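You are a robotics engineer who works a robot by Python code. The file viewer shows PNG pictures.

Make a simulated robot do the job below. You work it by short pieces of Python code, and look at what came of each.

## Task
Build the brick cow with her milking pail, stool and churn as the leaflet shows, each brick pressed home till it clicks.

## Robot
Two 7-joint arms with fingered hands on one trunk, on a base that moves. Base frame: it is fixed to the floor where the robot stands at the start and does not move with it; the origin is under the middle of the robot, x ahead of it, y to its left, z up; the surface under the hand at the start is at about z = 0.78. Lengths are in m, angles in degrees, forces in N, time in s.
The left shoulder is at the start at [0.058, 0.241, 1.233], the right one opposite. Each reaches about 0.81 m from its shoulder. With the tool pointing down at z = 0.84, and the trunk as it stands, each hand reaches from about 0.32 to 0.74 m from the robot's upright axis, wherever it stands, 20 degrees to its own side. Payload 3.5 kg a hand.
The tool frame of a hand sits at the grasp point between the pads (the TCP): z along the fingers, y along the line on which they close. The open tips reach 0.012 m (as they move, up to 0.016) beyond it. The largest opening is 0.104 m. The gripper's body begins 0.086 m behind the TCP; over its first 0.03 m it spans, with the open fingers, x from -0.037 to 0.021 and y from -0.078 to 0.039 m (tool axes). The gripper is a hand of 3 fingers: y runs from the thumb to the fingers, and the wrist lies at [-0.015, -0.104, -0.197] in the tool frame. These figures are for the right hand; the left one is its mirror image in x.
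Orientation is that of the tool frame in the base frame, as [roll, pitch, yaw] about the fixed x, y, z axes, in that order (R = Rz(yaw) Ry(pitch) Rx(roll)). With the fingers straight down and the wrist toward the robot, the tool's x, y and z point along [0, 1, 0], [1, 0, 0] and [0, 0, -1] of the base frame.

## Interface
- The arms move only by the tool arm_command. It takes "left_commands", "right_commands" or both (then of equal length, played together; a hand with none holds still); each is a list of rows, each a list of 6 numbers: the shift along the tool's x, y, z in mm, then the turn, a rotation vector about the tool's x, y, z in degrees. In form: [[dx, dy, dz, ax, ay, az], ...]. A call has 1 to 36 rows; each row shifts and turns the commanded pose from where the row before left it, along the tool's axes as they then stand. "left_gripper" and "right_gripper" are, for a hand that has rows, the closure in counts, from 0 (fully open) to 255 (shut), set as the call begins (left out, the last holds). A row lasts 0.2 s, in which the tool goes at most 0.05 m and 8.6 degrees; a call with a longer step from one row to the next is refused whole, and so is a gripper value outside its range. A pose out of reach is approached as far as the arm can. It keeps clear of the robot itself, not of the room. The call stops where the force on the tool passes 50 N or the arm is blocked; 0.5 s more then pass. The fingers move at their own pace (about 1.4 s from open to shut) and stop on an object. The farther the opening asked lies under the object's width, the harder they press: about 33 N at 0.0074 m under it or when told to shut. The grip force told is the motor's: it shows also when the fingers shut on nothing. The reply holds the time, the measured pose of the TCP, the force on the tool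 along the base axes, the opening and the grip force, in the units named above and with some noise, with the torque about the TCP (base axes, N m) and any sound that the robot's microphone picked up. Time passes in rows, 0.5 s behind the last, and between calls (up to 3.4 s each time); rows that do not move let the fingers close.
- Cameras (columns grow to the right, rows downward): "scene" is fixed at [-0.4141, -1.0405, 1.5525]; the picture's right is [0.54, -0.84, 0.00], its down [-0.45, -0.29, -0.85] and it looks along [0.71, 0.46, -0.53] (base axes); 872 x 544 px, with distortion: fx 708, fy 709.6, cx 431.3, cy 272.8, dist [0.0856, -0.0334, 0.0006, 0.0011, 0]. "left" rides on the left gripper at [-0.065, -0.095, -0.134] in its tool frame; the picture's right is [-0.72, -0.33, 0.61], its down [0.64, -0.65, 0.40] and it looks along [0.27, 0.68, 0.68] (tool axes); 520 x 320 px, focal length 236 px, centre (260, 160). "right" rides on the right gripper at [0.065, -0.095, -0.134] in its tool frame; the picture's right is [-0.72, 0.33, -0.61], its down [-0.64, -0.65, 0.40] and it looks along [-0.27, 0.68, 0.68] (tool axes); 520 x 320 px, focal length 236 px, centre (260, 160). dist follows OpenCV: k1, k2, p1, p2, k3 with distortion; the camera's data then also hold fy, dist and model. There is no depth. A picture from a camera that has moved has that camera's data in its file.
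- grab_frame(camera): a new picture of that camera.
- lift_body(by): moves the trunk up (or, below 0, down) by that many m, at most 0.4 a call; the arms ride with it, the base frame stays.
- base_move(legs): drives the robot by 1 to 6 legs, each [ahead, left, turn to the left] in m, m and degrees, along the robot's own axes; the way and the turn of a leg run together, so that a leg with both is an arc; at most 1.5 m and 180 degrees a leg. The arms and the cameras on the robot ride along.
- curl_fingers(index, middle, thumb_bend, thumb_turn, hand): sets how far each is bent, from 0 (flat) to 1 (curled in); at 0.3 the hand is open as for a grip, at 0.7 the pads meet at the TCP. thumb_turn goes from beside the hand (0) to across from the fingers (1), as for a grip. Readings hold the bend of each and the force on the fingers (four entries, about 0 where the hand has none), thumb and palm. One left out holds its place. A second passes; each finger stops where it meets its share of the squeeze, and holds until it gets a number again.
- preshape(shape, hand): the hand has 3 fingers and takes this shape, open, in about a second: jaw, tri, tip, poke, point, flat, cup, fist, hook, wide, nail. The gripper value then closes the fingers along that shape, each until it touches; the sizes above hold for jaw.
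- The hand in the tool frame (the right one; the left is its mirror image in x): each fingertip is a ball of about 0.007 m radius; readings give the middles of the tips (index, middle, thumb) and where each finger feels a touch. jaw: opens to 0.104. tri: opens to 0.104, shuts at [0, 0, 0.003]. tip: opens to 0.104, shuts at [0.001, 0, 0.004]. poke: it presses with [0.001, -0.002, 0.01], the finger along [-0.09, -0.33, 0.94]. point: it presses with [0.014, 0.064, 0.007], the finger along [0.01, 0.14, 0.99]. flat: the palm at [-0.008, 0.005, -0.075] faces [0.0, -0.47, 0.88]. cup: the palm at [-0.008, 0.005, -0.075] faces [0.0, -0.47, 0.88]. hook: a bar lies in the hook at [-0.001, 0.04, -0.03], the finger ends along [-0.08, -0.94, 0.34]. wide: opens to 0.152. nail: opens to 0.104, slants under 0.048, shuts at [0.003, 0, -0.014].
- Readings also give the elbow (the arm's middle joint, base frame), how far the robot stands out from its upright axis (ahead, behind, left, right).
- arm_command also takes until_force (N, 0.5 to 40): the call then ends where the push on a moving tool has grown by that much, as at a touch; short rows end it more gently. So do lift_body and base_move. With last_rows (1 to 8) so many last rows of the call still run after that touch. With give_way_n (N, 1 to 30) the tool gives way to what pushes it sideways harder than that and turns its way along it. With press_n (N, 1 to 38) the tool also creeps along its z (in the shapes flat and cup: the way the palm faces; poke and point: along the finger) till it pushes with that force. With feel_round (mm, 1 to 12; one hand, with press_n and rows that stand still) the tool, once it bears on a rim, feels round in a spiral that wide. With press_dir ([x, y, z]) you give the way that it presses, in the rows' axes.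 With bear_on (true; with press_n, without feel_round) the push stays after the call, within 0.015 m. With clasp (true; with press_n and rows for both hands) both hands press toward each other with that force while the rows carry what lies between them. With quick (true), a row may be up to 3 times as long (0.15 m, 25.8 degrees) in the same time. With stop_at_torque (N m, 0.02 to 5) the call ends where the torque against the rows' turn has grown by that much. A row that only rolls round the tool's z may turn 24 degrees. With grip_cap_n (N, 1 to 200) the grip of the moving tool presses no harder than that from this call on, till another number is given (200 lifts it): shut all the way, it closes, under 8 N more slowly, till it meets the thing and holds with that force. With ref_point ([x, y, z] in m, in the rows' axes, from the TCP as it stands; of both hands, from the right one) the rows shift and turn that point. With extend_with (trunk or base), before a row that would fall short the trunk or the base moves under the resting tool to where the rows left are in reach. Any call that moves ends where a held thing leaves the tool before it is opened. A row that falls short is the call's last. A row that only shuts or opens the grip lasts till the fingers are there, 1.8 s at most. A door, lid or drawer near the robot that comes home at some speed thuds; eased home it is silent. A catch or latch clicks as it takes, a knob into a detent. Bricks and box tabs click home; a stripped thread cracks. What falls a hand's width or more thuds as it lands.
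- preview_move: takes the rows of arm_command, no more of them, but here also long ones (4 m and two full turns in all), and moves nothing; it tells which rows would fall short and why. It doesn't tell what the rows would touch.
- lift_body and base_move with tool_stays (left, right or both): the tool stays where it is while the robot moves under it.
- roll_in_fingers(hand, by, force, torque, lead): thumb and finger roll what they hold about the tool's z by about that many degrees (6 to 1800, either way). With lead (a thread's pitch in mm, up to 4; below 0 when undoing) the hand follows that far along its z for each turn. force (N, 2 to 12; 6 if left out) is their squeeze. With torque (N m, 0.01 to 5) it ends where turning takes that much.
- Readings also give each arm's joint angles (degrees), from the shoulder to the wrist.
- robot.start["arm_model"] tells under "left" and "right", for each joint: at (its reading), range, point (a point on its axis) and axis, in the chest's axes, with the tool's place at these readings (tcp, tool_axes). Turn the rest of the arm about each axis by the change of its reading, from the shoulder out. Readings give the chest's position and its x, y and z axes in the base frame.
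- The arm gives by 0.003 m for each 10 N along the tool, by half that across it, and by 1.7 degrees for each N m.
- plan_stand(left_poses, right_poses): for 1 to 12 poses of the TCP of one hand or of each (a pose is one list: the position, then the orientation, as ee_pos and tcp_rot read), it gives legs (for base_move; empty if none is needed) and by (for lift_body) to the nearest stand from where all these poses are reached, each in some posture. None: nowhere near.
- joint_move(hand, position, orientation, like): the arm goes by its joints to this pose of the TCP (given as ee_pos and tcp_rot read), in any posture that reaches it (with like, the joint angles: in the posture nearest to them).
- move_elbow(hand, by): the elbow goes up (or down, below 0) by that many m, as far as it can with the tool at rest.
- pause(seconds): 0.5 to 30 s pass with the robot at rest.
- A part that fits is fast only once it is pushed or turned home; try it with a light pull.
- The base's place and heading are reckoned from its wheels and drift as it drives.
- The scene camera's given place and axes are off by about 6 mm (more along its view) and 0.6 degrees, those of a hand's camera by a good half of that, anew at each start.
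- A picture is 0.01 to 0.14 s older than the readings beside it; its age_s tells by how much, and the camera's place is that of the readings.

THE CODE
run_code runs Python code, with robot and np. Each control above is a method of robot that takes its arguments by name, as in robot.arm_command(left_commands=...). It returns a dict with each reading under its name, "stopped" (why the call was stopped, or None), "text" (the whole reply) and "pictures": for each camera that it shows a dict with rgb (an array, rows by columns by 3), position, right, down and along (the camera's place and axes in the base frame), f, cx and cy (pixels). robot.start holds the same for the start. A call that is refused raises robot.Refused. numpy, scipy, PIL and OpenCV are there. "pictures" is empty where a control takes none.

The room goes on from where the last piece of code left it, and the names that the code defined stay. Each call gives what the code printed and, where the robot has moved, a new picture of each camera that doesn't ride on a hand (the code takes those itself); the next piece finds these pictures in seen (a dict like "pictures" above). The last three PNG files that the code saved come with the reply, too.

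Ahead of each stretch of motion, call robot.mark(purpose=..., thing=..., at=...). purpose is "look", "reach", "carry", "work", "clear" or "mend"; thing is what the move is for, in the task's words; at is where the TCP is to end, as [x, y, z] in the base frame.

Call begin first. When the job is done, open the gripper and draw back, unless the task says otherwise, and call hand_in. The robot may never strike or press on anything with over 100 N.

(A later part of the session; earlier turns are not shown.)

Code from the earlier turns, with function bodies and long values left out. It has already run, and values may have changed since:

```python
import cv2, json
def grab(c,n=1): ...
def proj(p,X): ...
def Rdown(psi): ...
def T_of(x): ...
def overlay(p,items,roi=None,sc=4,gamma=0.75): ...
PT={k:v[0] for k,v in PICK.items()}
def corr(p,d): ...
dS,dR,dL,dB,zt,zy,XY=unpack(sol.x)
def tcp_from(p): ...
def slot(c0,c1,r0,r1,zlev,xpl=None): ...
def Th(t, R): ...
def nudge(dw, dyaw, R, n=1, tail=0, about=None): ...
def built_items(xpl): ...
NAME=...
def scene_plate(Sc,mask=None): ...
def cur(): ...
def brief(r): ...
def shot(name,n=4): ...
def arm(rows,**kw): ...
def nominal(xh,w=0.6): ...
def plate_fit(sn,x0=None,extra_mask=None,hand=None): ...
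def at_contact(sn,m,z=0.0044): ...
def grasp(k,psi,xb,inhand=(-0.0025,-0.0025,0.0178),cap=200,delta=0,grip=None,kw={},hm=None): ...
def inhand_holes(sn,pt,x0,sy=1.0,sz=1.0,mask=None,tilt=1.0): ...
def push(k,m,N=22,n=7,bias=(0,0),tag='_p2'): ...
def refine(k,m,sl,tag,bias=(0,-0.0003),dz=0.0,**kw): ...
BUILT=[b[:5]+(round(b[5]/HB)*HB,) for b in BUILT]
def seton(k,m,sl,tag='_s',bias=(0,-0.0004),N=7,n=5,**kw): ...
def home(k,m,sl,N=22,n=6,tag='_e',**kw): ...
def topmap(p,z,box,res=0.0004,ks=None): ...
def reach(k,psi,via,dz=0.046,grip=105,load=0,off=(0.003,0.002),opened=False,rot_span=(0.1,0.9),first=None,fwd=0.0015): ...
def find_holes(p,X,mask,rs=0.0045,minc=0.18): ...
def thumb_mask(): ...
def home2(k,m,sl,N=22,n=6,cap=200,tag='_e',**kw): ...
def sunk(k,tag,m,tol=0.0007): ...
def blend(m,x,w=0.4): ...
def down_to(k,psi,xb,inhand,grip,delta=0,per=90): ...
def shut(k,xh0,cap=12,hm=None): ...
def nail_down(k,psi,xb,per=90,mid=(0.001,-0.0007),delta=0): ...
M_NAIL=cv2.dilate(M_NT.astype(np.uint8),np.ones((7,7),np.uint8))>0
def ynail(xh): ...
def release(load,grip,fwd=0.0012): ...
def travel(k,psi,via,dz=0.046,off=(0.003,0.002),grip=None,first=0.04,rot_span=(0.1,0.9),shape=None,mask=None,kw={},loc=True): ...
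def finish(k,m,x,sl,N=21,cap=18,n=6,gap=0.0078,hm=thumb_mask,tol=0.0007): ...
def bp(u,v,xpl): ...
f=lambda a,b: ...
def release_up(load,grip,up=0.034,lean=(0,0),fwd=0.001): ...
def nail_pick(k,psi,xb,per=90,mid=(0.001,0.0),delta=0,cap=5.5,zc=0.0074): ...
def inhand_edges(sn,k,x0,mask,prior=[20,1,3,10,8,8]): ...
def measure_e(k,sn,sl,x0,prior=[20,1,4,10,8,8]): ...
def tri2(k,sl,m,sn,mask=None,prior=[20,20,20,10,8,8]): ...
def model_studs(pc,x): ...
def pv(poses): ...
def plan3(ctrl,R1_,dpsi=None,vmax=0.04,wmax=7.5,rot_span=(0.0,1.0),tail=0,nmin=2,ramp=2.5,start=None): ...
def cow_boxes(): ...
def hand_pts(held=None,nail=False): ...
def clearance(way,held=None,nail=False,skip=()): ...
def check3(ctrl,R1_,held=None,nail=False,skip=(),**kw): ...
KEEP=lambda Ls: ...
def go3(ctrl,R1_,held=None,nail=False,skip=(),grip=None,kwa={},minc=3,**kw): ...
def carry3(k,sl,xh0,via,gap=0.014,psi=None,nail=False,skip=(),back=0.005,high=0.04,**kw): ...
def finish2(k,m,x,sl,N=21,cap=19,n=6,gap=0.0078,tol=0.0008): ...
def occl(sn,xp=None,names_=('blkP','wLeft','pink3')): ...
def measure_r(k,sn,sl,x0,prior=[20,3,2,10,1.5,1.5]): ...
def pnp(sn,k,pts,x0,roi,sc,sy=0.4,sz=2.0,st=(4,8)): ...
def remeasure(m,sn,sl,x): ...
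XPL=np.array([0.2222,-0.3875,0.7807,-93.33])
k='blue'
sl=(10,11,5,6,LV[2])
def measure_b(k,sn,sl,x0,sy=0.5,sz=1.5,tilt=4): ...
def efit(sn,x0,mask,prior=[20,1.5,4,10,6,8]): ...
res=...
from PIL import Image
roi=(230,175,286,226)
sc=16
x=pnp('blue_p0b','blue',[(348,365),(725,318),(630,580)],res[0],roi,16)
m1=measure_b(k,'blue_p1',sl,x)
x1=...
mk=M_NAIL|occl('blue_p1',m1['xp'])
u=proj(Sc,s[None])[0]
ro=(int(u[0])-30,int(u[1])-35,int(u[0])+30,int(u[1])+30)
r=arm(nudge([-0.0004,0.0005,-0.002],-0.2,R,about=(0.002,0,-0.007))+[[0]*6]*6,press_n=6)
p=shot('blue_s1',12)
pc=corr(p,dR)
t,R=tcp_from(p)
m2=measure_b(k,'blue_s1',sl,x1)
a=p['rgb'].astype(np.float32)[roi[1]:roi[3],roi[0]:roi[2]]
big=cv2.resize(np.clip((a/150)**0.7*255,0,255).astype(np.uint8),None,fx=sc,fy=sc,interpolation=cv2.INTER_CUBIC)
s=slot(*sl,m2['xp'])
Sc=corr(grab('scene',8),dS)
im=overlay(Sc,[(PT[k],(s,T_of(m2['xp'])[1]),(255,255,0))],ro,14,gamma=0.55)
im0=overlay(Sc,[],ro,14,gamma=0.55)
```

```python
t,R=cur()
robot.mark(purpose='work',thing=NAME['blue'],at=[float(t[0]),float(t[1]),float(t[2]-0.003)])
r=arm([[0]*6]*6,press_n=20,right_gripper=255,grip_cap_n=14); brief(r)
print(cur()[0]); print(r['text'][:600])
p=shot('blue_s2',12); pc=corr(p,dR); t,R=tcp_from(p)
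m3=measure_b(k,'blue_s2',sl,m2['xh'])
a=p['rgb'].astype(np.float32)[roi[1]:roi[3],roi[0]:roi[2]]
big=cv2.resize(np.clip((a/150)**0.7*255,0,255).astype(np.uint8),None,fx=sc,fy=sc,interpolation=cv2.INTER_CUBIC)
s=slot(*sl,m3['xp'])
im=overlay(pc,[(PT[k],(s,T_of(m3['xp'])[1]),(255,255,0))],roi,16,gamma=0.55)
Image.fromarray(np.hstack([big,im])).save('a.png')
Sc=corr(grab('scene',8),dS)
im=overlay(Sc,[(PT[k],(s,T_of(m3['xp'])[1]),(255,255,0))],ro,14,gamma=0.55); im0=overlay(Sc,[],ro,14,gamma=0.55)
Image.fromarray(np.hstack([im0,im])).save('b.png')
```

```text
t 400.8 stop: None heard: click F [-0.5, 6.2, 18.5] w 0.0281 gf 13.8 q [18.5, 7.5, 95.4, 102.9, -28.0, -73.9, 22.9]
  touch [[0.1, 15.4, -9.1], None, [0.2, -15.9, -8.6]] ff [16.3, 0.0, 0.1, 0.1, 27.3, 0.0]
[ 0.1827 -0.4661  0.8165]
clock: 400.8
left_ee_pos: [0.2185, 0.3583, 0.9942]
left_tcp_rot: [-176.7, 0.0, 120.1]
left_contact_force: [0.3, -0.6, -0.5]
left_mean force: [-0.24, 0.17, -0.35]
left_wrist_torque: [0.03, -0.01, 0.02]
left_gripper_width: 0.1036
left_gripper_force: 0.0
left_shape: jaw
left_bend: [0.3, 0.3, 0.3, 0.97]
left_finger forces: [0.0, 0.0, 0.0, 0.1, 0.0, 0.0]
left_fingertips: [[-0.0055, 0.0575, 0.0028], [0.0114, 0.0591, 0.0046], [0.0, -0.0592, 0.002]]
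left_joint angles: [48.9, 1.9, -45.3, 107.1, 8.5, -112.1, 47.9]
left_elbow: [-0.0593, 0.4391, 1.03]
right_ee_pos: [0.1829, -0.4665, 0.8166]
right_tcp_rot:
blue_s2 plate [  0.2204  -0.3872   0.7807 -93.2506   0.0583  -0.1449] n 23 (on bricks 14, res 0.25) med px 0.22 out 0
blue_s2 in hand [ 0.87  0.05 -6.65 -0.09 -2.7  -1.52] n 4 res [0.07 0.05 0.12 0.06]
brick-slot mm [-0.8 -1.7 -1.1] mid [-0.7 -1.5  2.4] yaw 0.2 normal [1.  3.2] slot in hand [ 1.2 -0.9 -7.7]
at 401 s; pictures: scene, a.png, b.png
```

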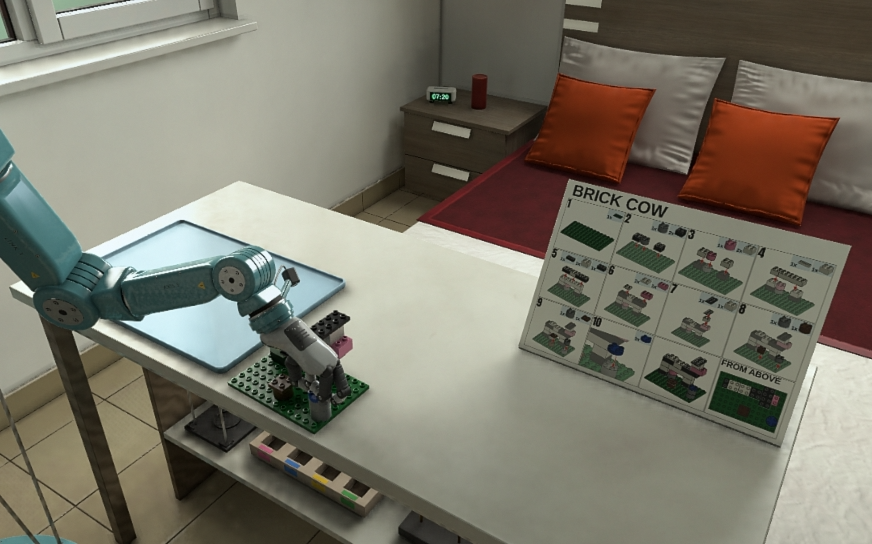

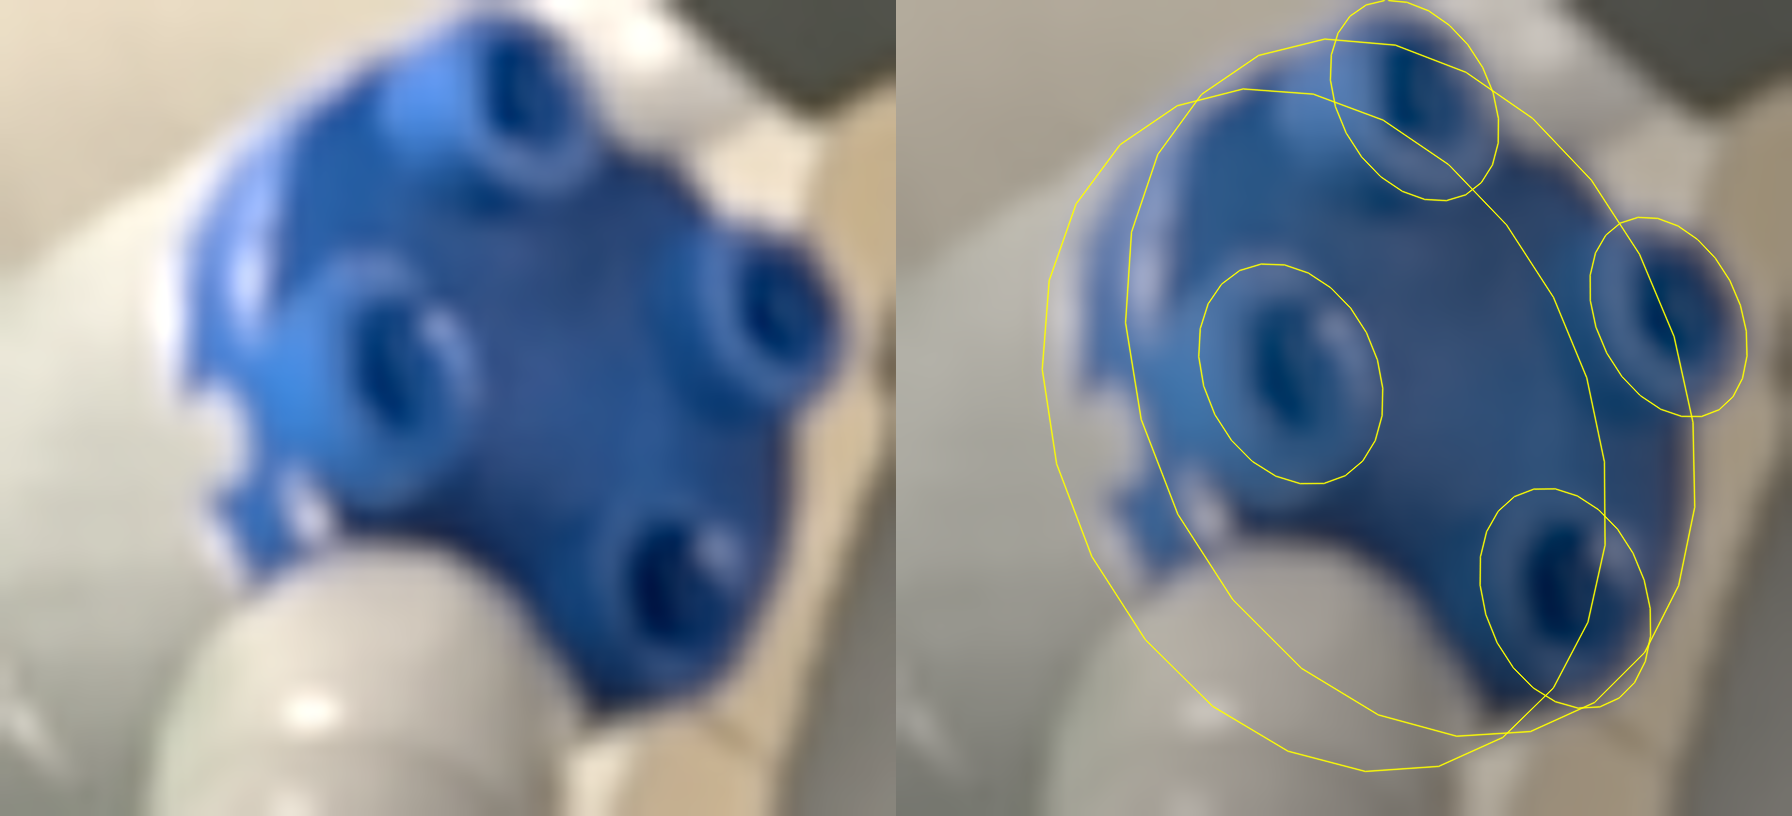

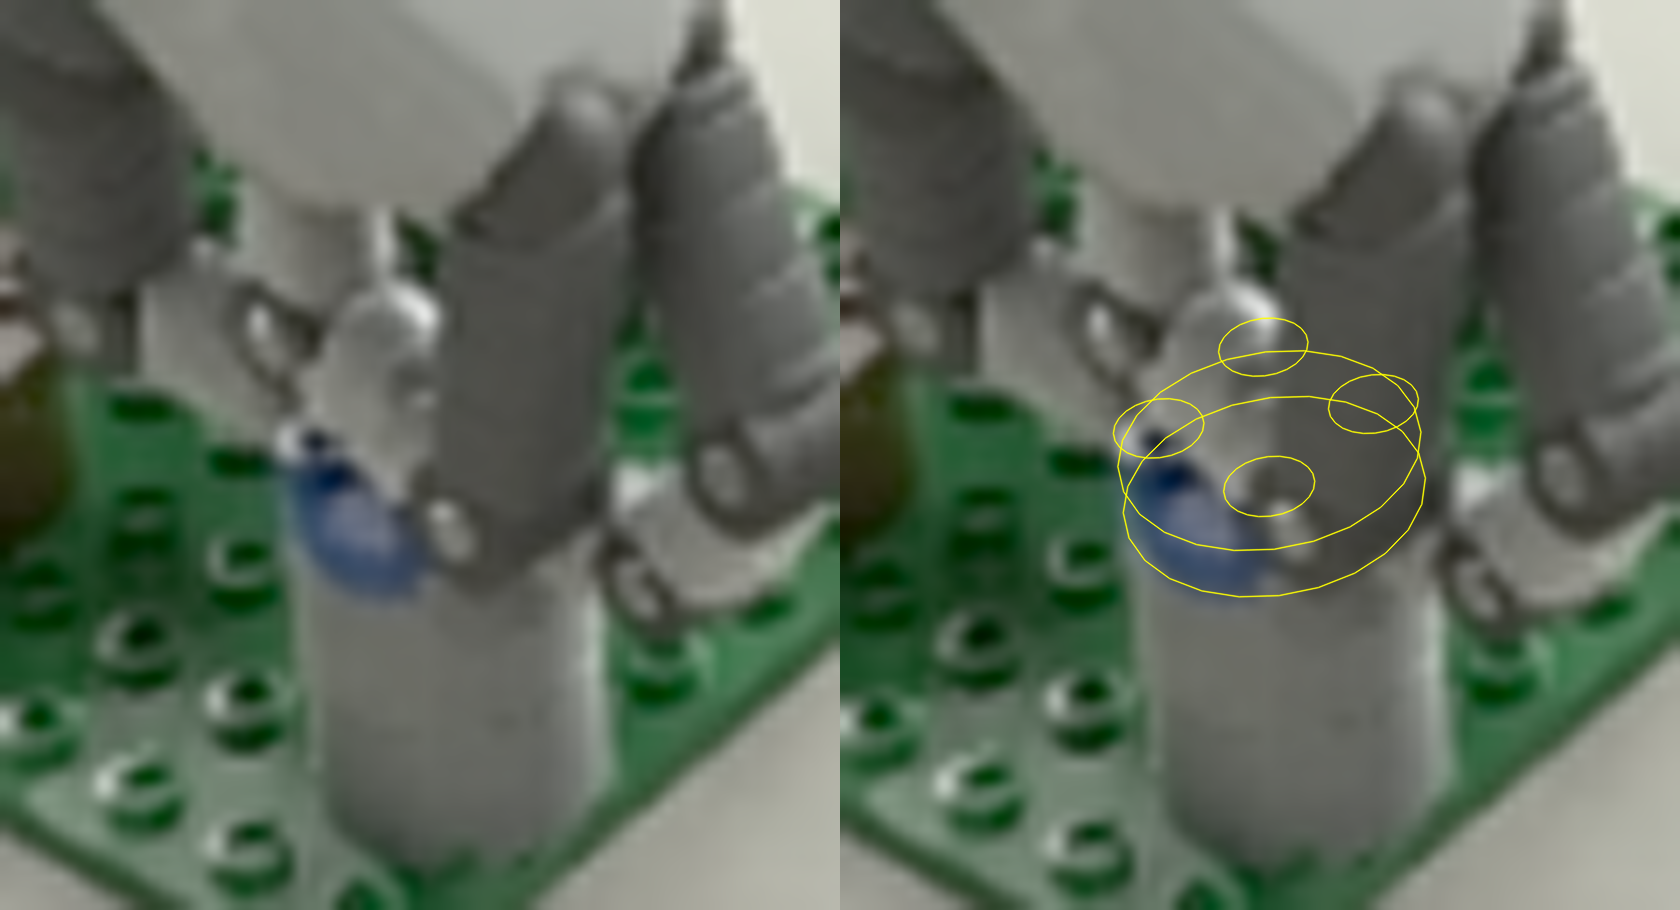

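```python
BUILT.append(('blue',)+sl)
XPL[:]=np.r_[m3['xp'][:4]]
t,R=cur()
robot.mark(purpose='clear',thing=NAME['blue'],at=[0.18,-0.46,0.948])
r=arm(nudge([0,0.0004,0.005],0,R)+nudge([-0.0005,0.0004,0.005],0,R)+nudge([-0.001,0,0.006],0,R),right_gripper=150); brief(r)
t,R=cur(); print(t)
ctrl=[t+[-0.005,0,0.02],t+[-0.013,0,0.058],(0.173,-0.466,0.92),(0.178,-0.46,0.95)]
rows=plan3(ctrl,Rdown(-92),vmax=0.032); print(len(rows),clearance(plan3.way,None,True,('g2','g3','blue')))
```

```text
t 401.9 stop: None heard: None F [-0.2, -0.3, -0.1] w 0.0428 gf 0.0 q [18.7, 7.6, 95.3, 104.4, -28.0, -75.8, 22.1]
[ 0.1829 -0.4651  0.822 ]
7 [11. 15. 19. 32. 36. 46. 51.]
at 402 s; pictures: scene
```

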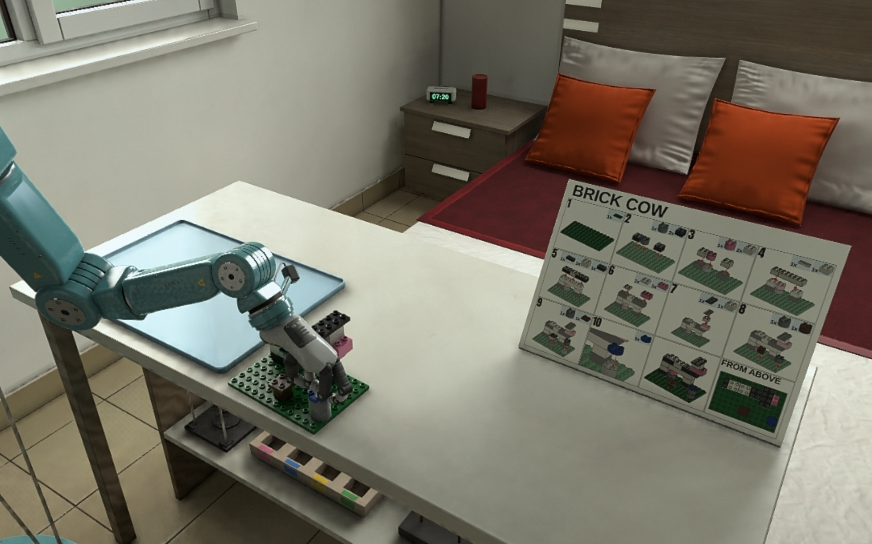

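```python
t,R=cur()
r=go3([t+[-0.005,0,0.02],t+[-0.013,0,0.058],(0.173,-0.466,0.92),(0.178,-0.455,0.955)],Rdown(-91),nail=True,skip=('g2','g3','blue'),vmax=0.034)
pA=shot('end0',6)
t,R=cur(); print(t)
ctrl=[t+[0.005,0.02,0.025],(0.22,-0.33,1.0),(0.27,-0.22,1.0)]
rows=plan3(ctrl,Rdown(-60),vmax=0.04); print(len(rows),clearance(plan3.way,None,False,()))
print(robot.preview_move(right_commands=rows)['text'])
Image.fromarray(cv2.resize(pA['rgb'].astype(np.uint8),None,fx=3,fy=3,interpolation=cv2.INTER_CUBIC)).save('a.png')
```

```text
rows 7 min clear 11.0 dev [[-3.0, 0.7, -1.2], [-1.6, -0.2, -0.2]]
t 403.7 stop: None heard: None F [0.3, 0.4, 0.3] w 0.0426 gf 0.0 q [20.5, 17.6, 90.8, 121.4, -30.5, -100.4, 10.1]
[ 0.1757 -0.4547  0.9543]
9 [ 45.  50.  58.  70.  90. 112. 118. 127. 130.]
right hand would fall short: row 7 (row 7: joint 4 at its end (1 is at the shoulder); short by 0.019 m and 2.0 degrees; the last pose is in reach with the trunk moved by 0.05 m; with extend_with the robot looks for a place from which the rows are in reach)
right fingertips at the last pose, as now bent (base frame): [[0.286, -0.245, 1.014], [0.261, -0.221, 1.048], [0.257, -0.194, 1.015]]
at 404 s; pictures: scene, a.png
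```

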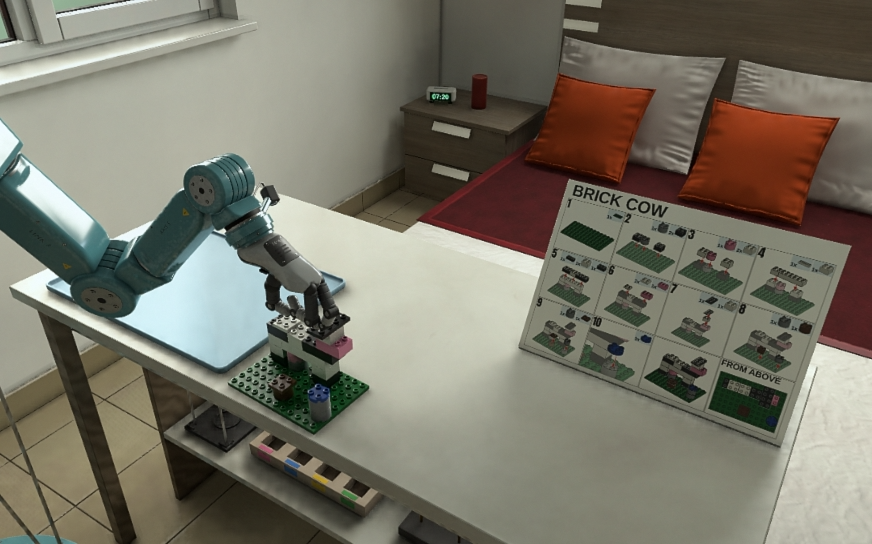

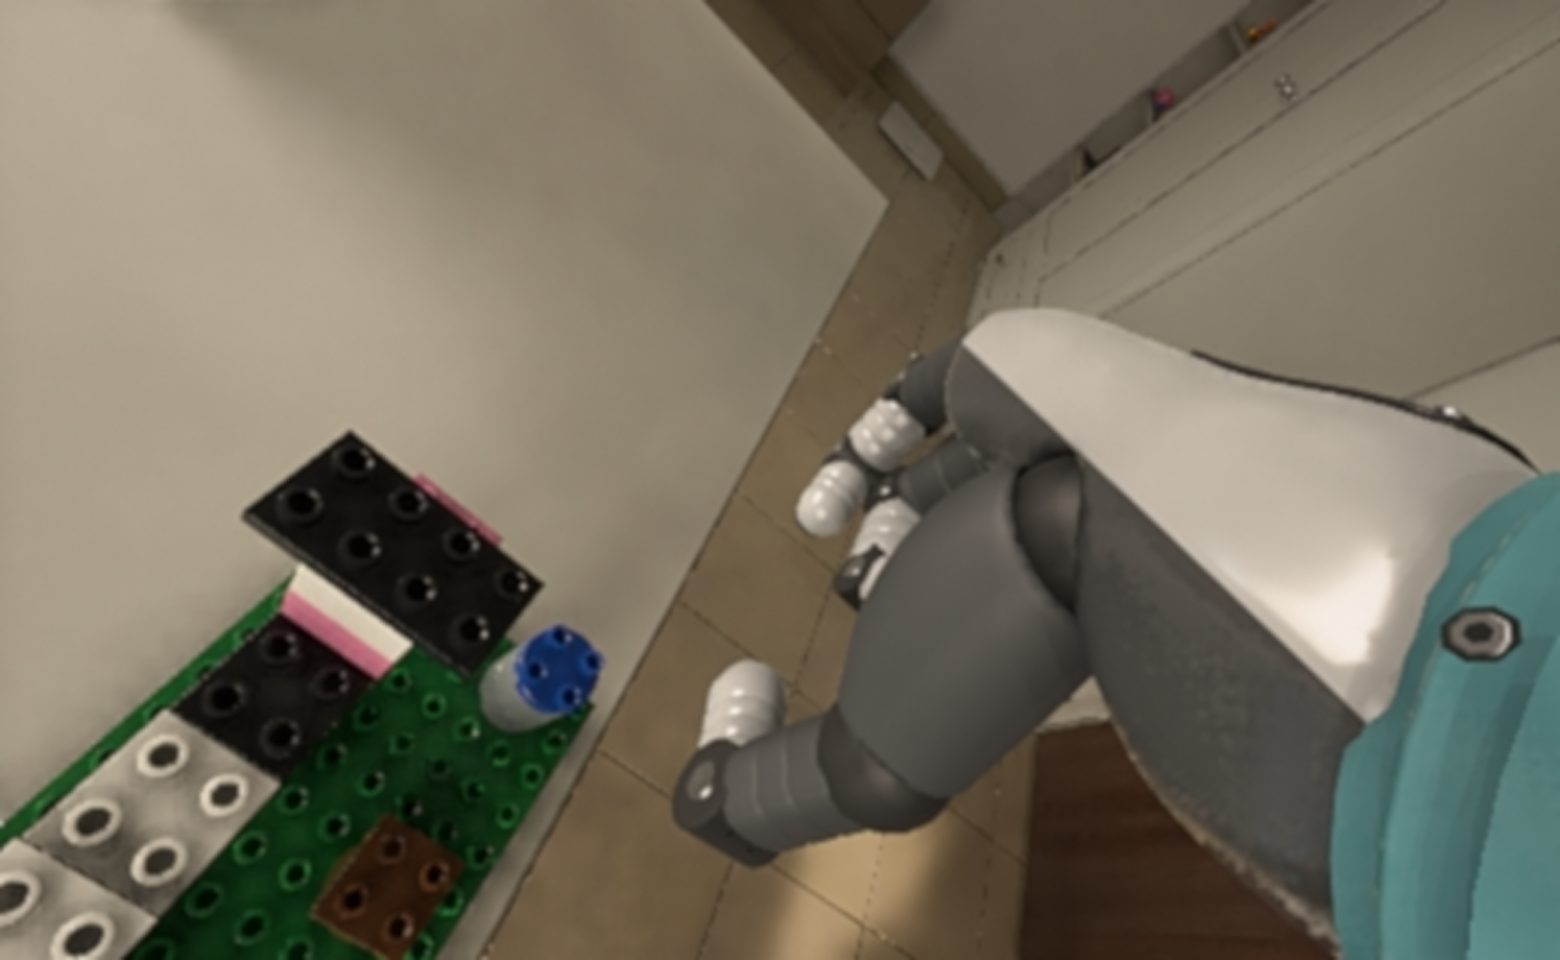

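```python
t,R=cur()
ctrl=[t+[0.012,0.012,0.024],(0.27,-0.35,0.99),(0.36,-0.24,0.985)]
rows=plan3(ctrl,Rdown(-62),vmax=0.042); cl=clearance(plan3.way,None,False,()); tx=robot.preview_move(right_commands=rows)['text']
print(len(rows),cl,tx)
if tx.startswith('every') and cl.min()>30:
    robot.mark(purpose='clear',thing='brick cow',at=[0.36,-0.24,0.985])
    r=arm(rows,right_gripper=0); brief(r)
    Sc=corr(grab('scene',16),dS)
    xs=scene_plate(Sc)
    ro=(215,290,385,445)
    im0=overlay(Sc,[],ro,5,gamma=0.7)
    im=overlay(Sc,built_items(xs),ro,5,gamma=0.7)
    Image.fromarray(np.hstack([im0,im])).save('a.png')
    pB=shot('end1',6)
    Image.fromarray(cv2.resize(pB['rgb'].astype(np.uint8),None,fx=3,fy=3,interpolation=cv2.INTER_CUBIC)).save('b.png')
    print(BUILT)
```

```text
10 [ 43.  46.  53.  57.  67.  85. 106. 121. 134. 139.] every row is in reach
right fingertips at the last pose, as now bent (base frame): [[0.375, -0.265, 0.999], [0.351, -0.24, 1.032], [0.348, -0.214, 1.0]]
t 406.2 stop: None heard: None F [0.0, 0.0, 0.0] w 0.0988 gf 0.0 q [38.2, 0.2, 52.6, 123.2, -47.1, -101.2, 9.3]
scene plate [  0.22    -0.3882   0.7807 -93.9086] 0.81
[('blkB', 7, 8, 1, 2, 0.0), ('g1', 3, 4, 1, 2, 0.0), ('blkA', 1, 2, 1, 2, 0.0), ('wRight', 7, 8, 1, 2, 0.0193), ('wNear', 1, 2, 1, 2, 0.0193), ('pinkR', 3, 4, 1, 2, 0.0193), ('w6', 3, 8, 1, 2, 0.0386), ('wFar', 1, 2, 1, 2, 0.0386), ('blk3', 1, 3, 1, 2, 0.05790000000000001), ('wHid', 4, 5, 1, 2, 0.05790000000000001), ('blk4', 6, 9, 1, 2, 0.05790000000000001), ('pink3', 8, 10, 1, 2, 0.0772), ('wP', 2, 3, 1, 2, 0.0772), ('wLeft', 8, 9, 1, 2, 0.0965), ('blkP', 8, 9, 0, 3, 0.11580000000000001), ('brR', 5, 6, 5, 6, 0.0), ('g2', 10, 11, 5, 6, 0.0), ('g3', 10, 11, 5, 6, 0.0193), ('brP', 5, 6, 5, 6, 0.0193), ('blue', 10, 11, 5, 6, 0.0386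)]
at 406 s; pictures: scene, a.png, b.png
```

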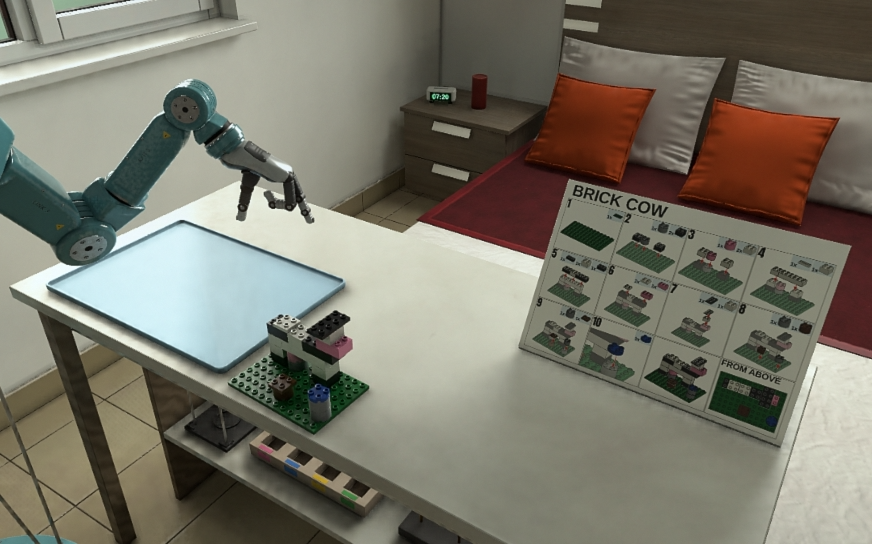

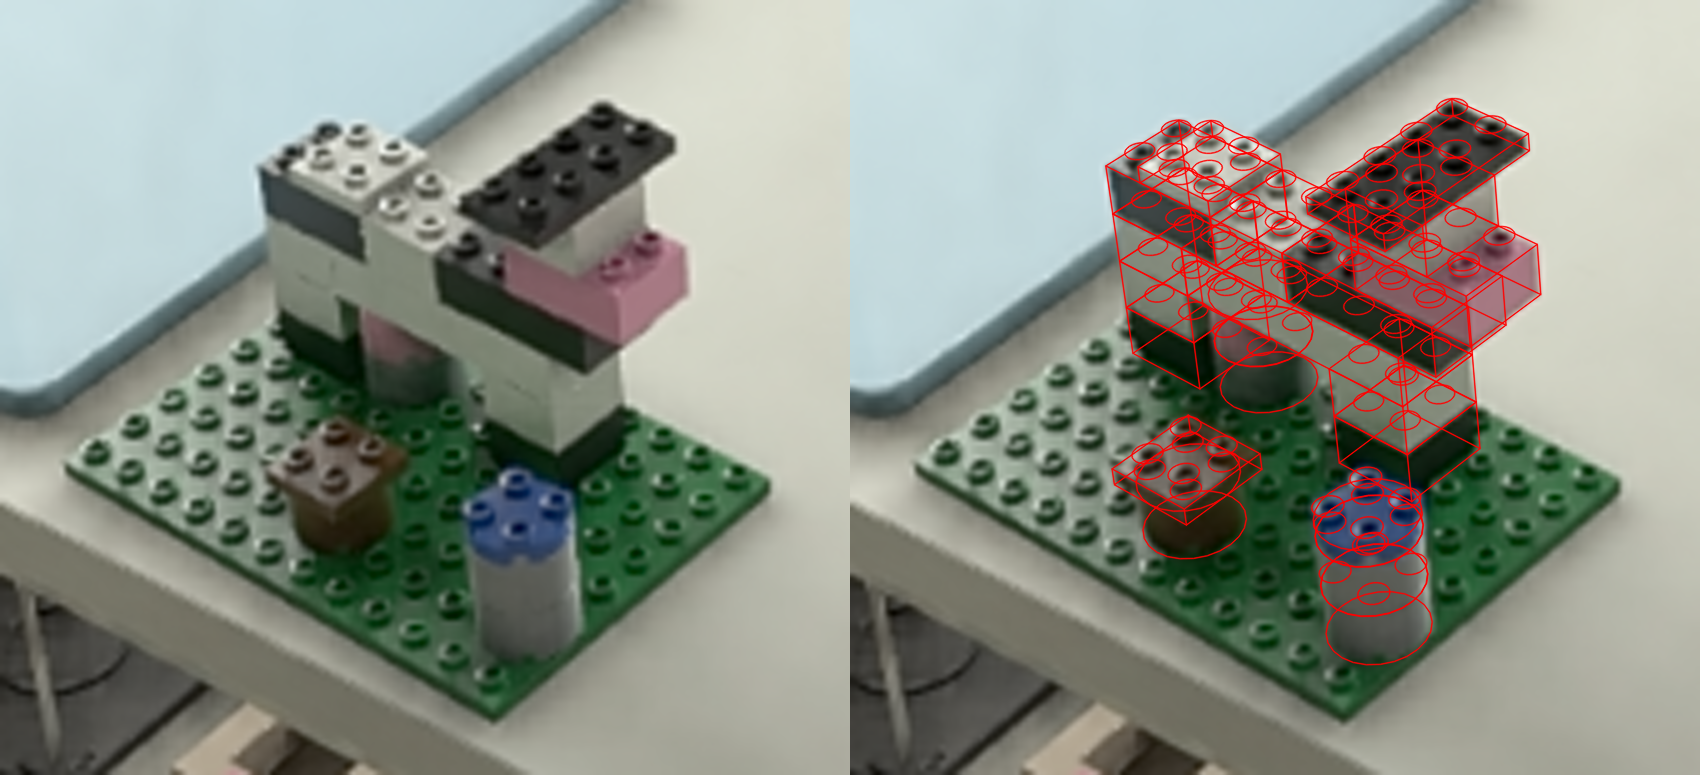

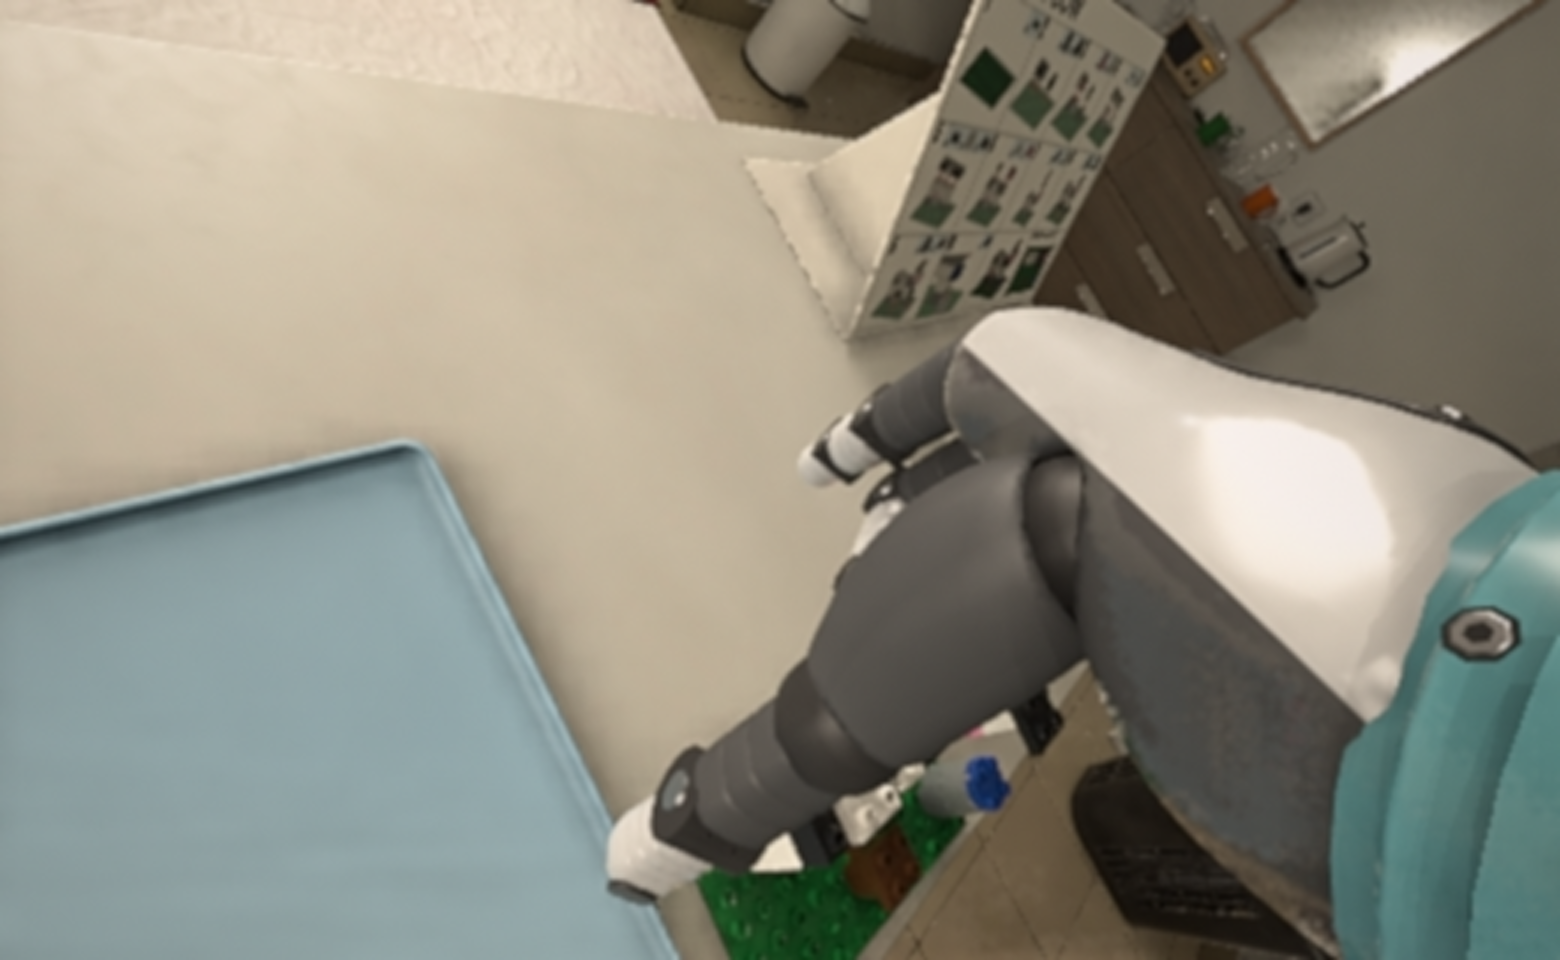

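```python
S=grab('scene',24)['rgb'].astype(np.float32)
src=np.float32([[569,180],[851,245],[781,446],[519,347]])
W,H=1800,1290
M=cv2.getPerspectiveTransform(src,np.float32([[0,0],[W,0],[W,H],[0,H]]))
L=cv2.warpPerspective(S,M,(W,H),flags=cv2.INTER_CUBIC)
L=np.clip((np.clip(L,0,255)/170)**0.8*255,0,255).astype(np.uint8)
Image.fromarray(L).save('a.png')
S0=robot.start['pictures']['scene']['rgb']
Image.fromarray(np.hstack([S0,S.astype(np.uint8)])).save('b.png')
```

```text
at 406 s; pictures: a.png, b.png
```

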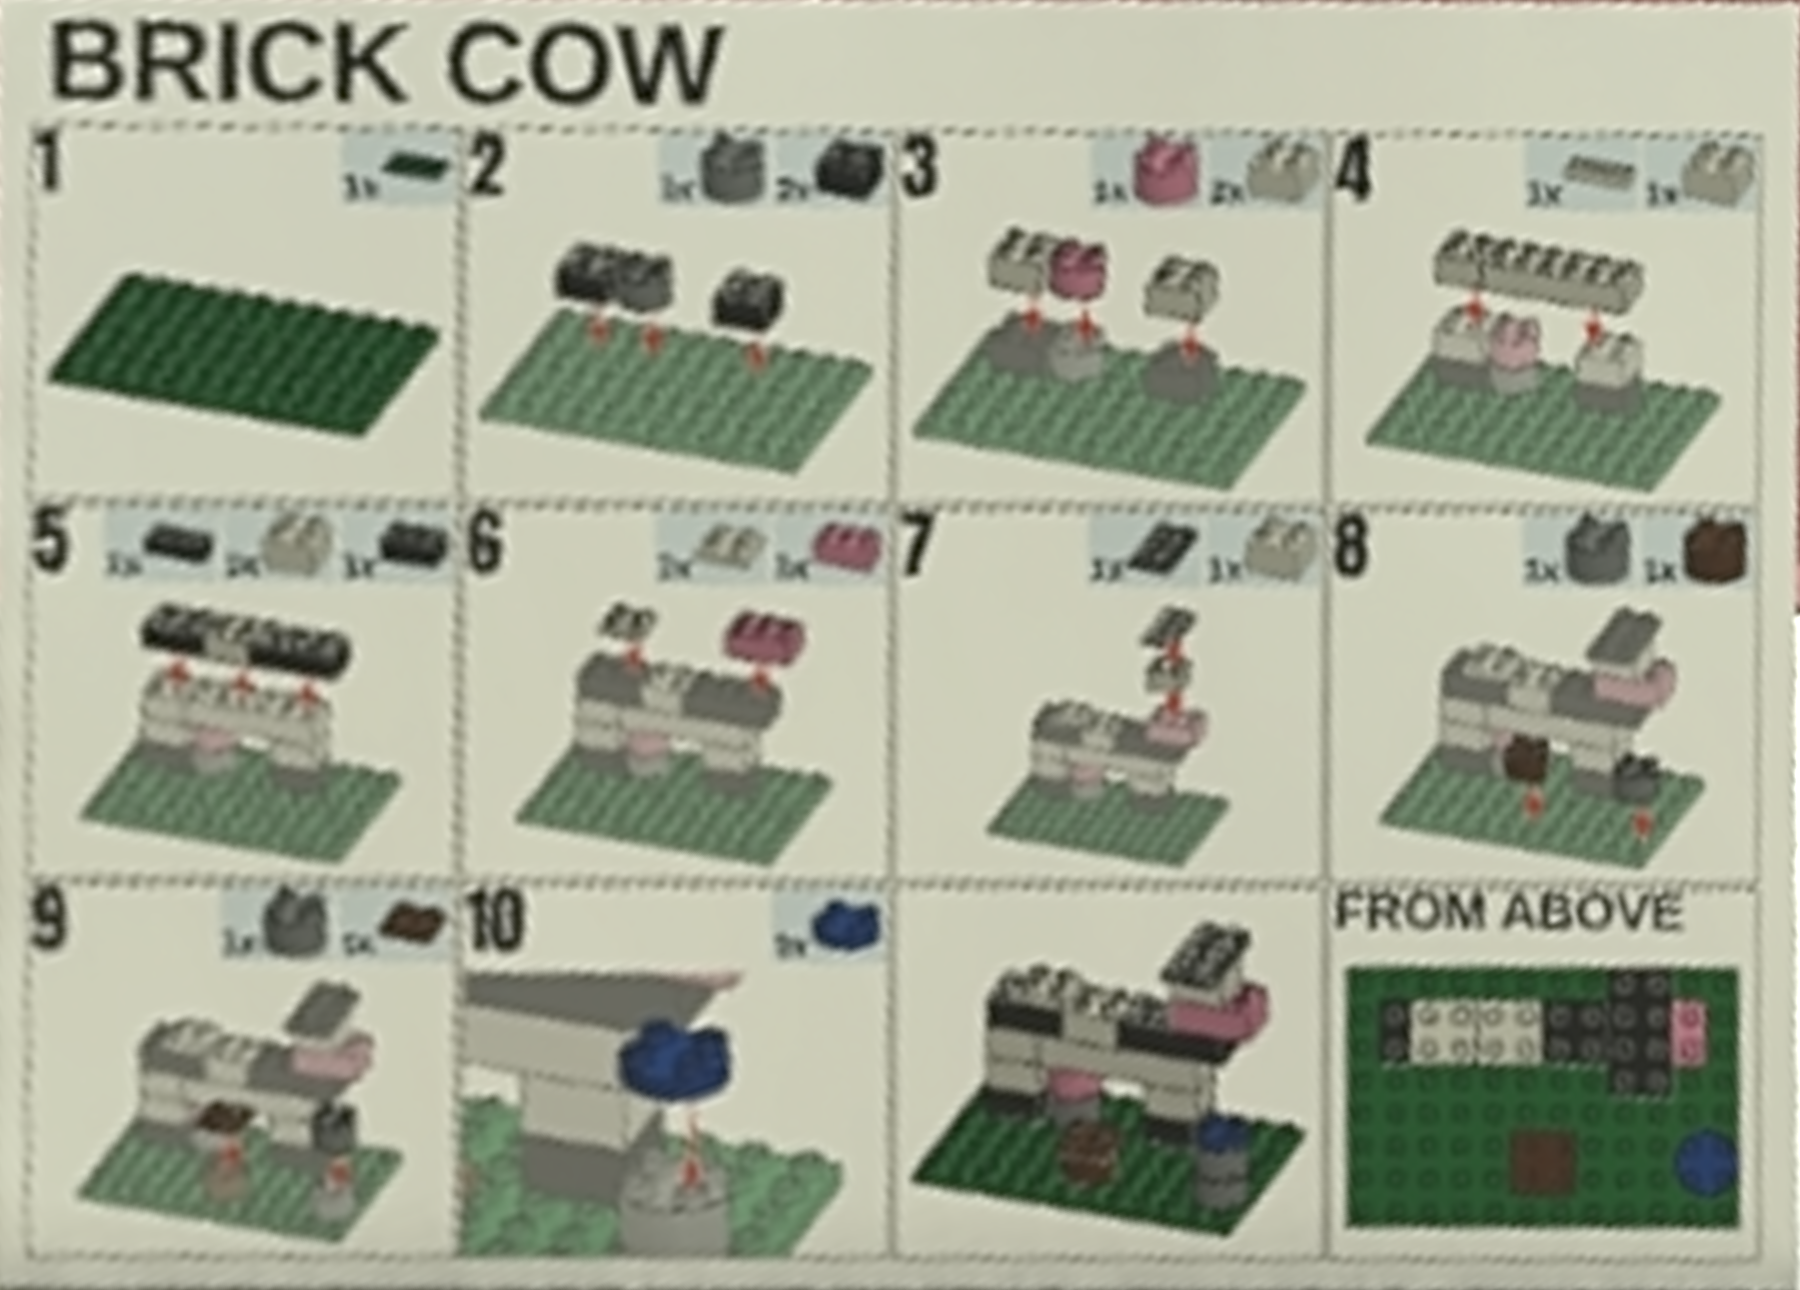

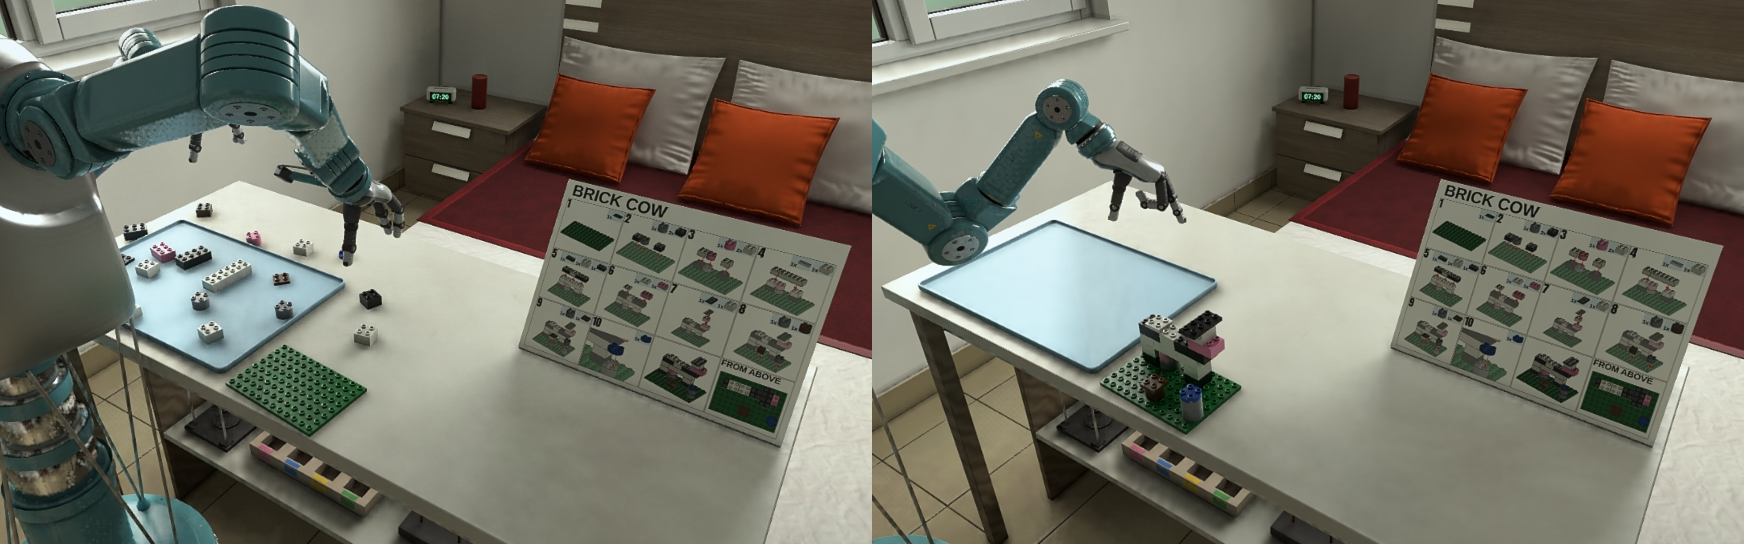

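Request:
hand_in()

```text
Handed in.
```

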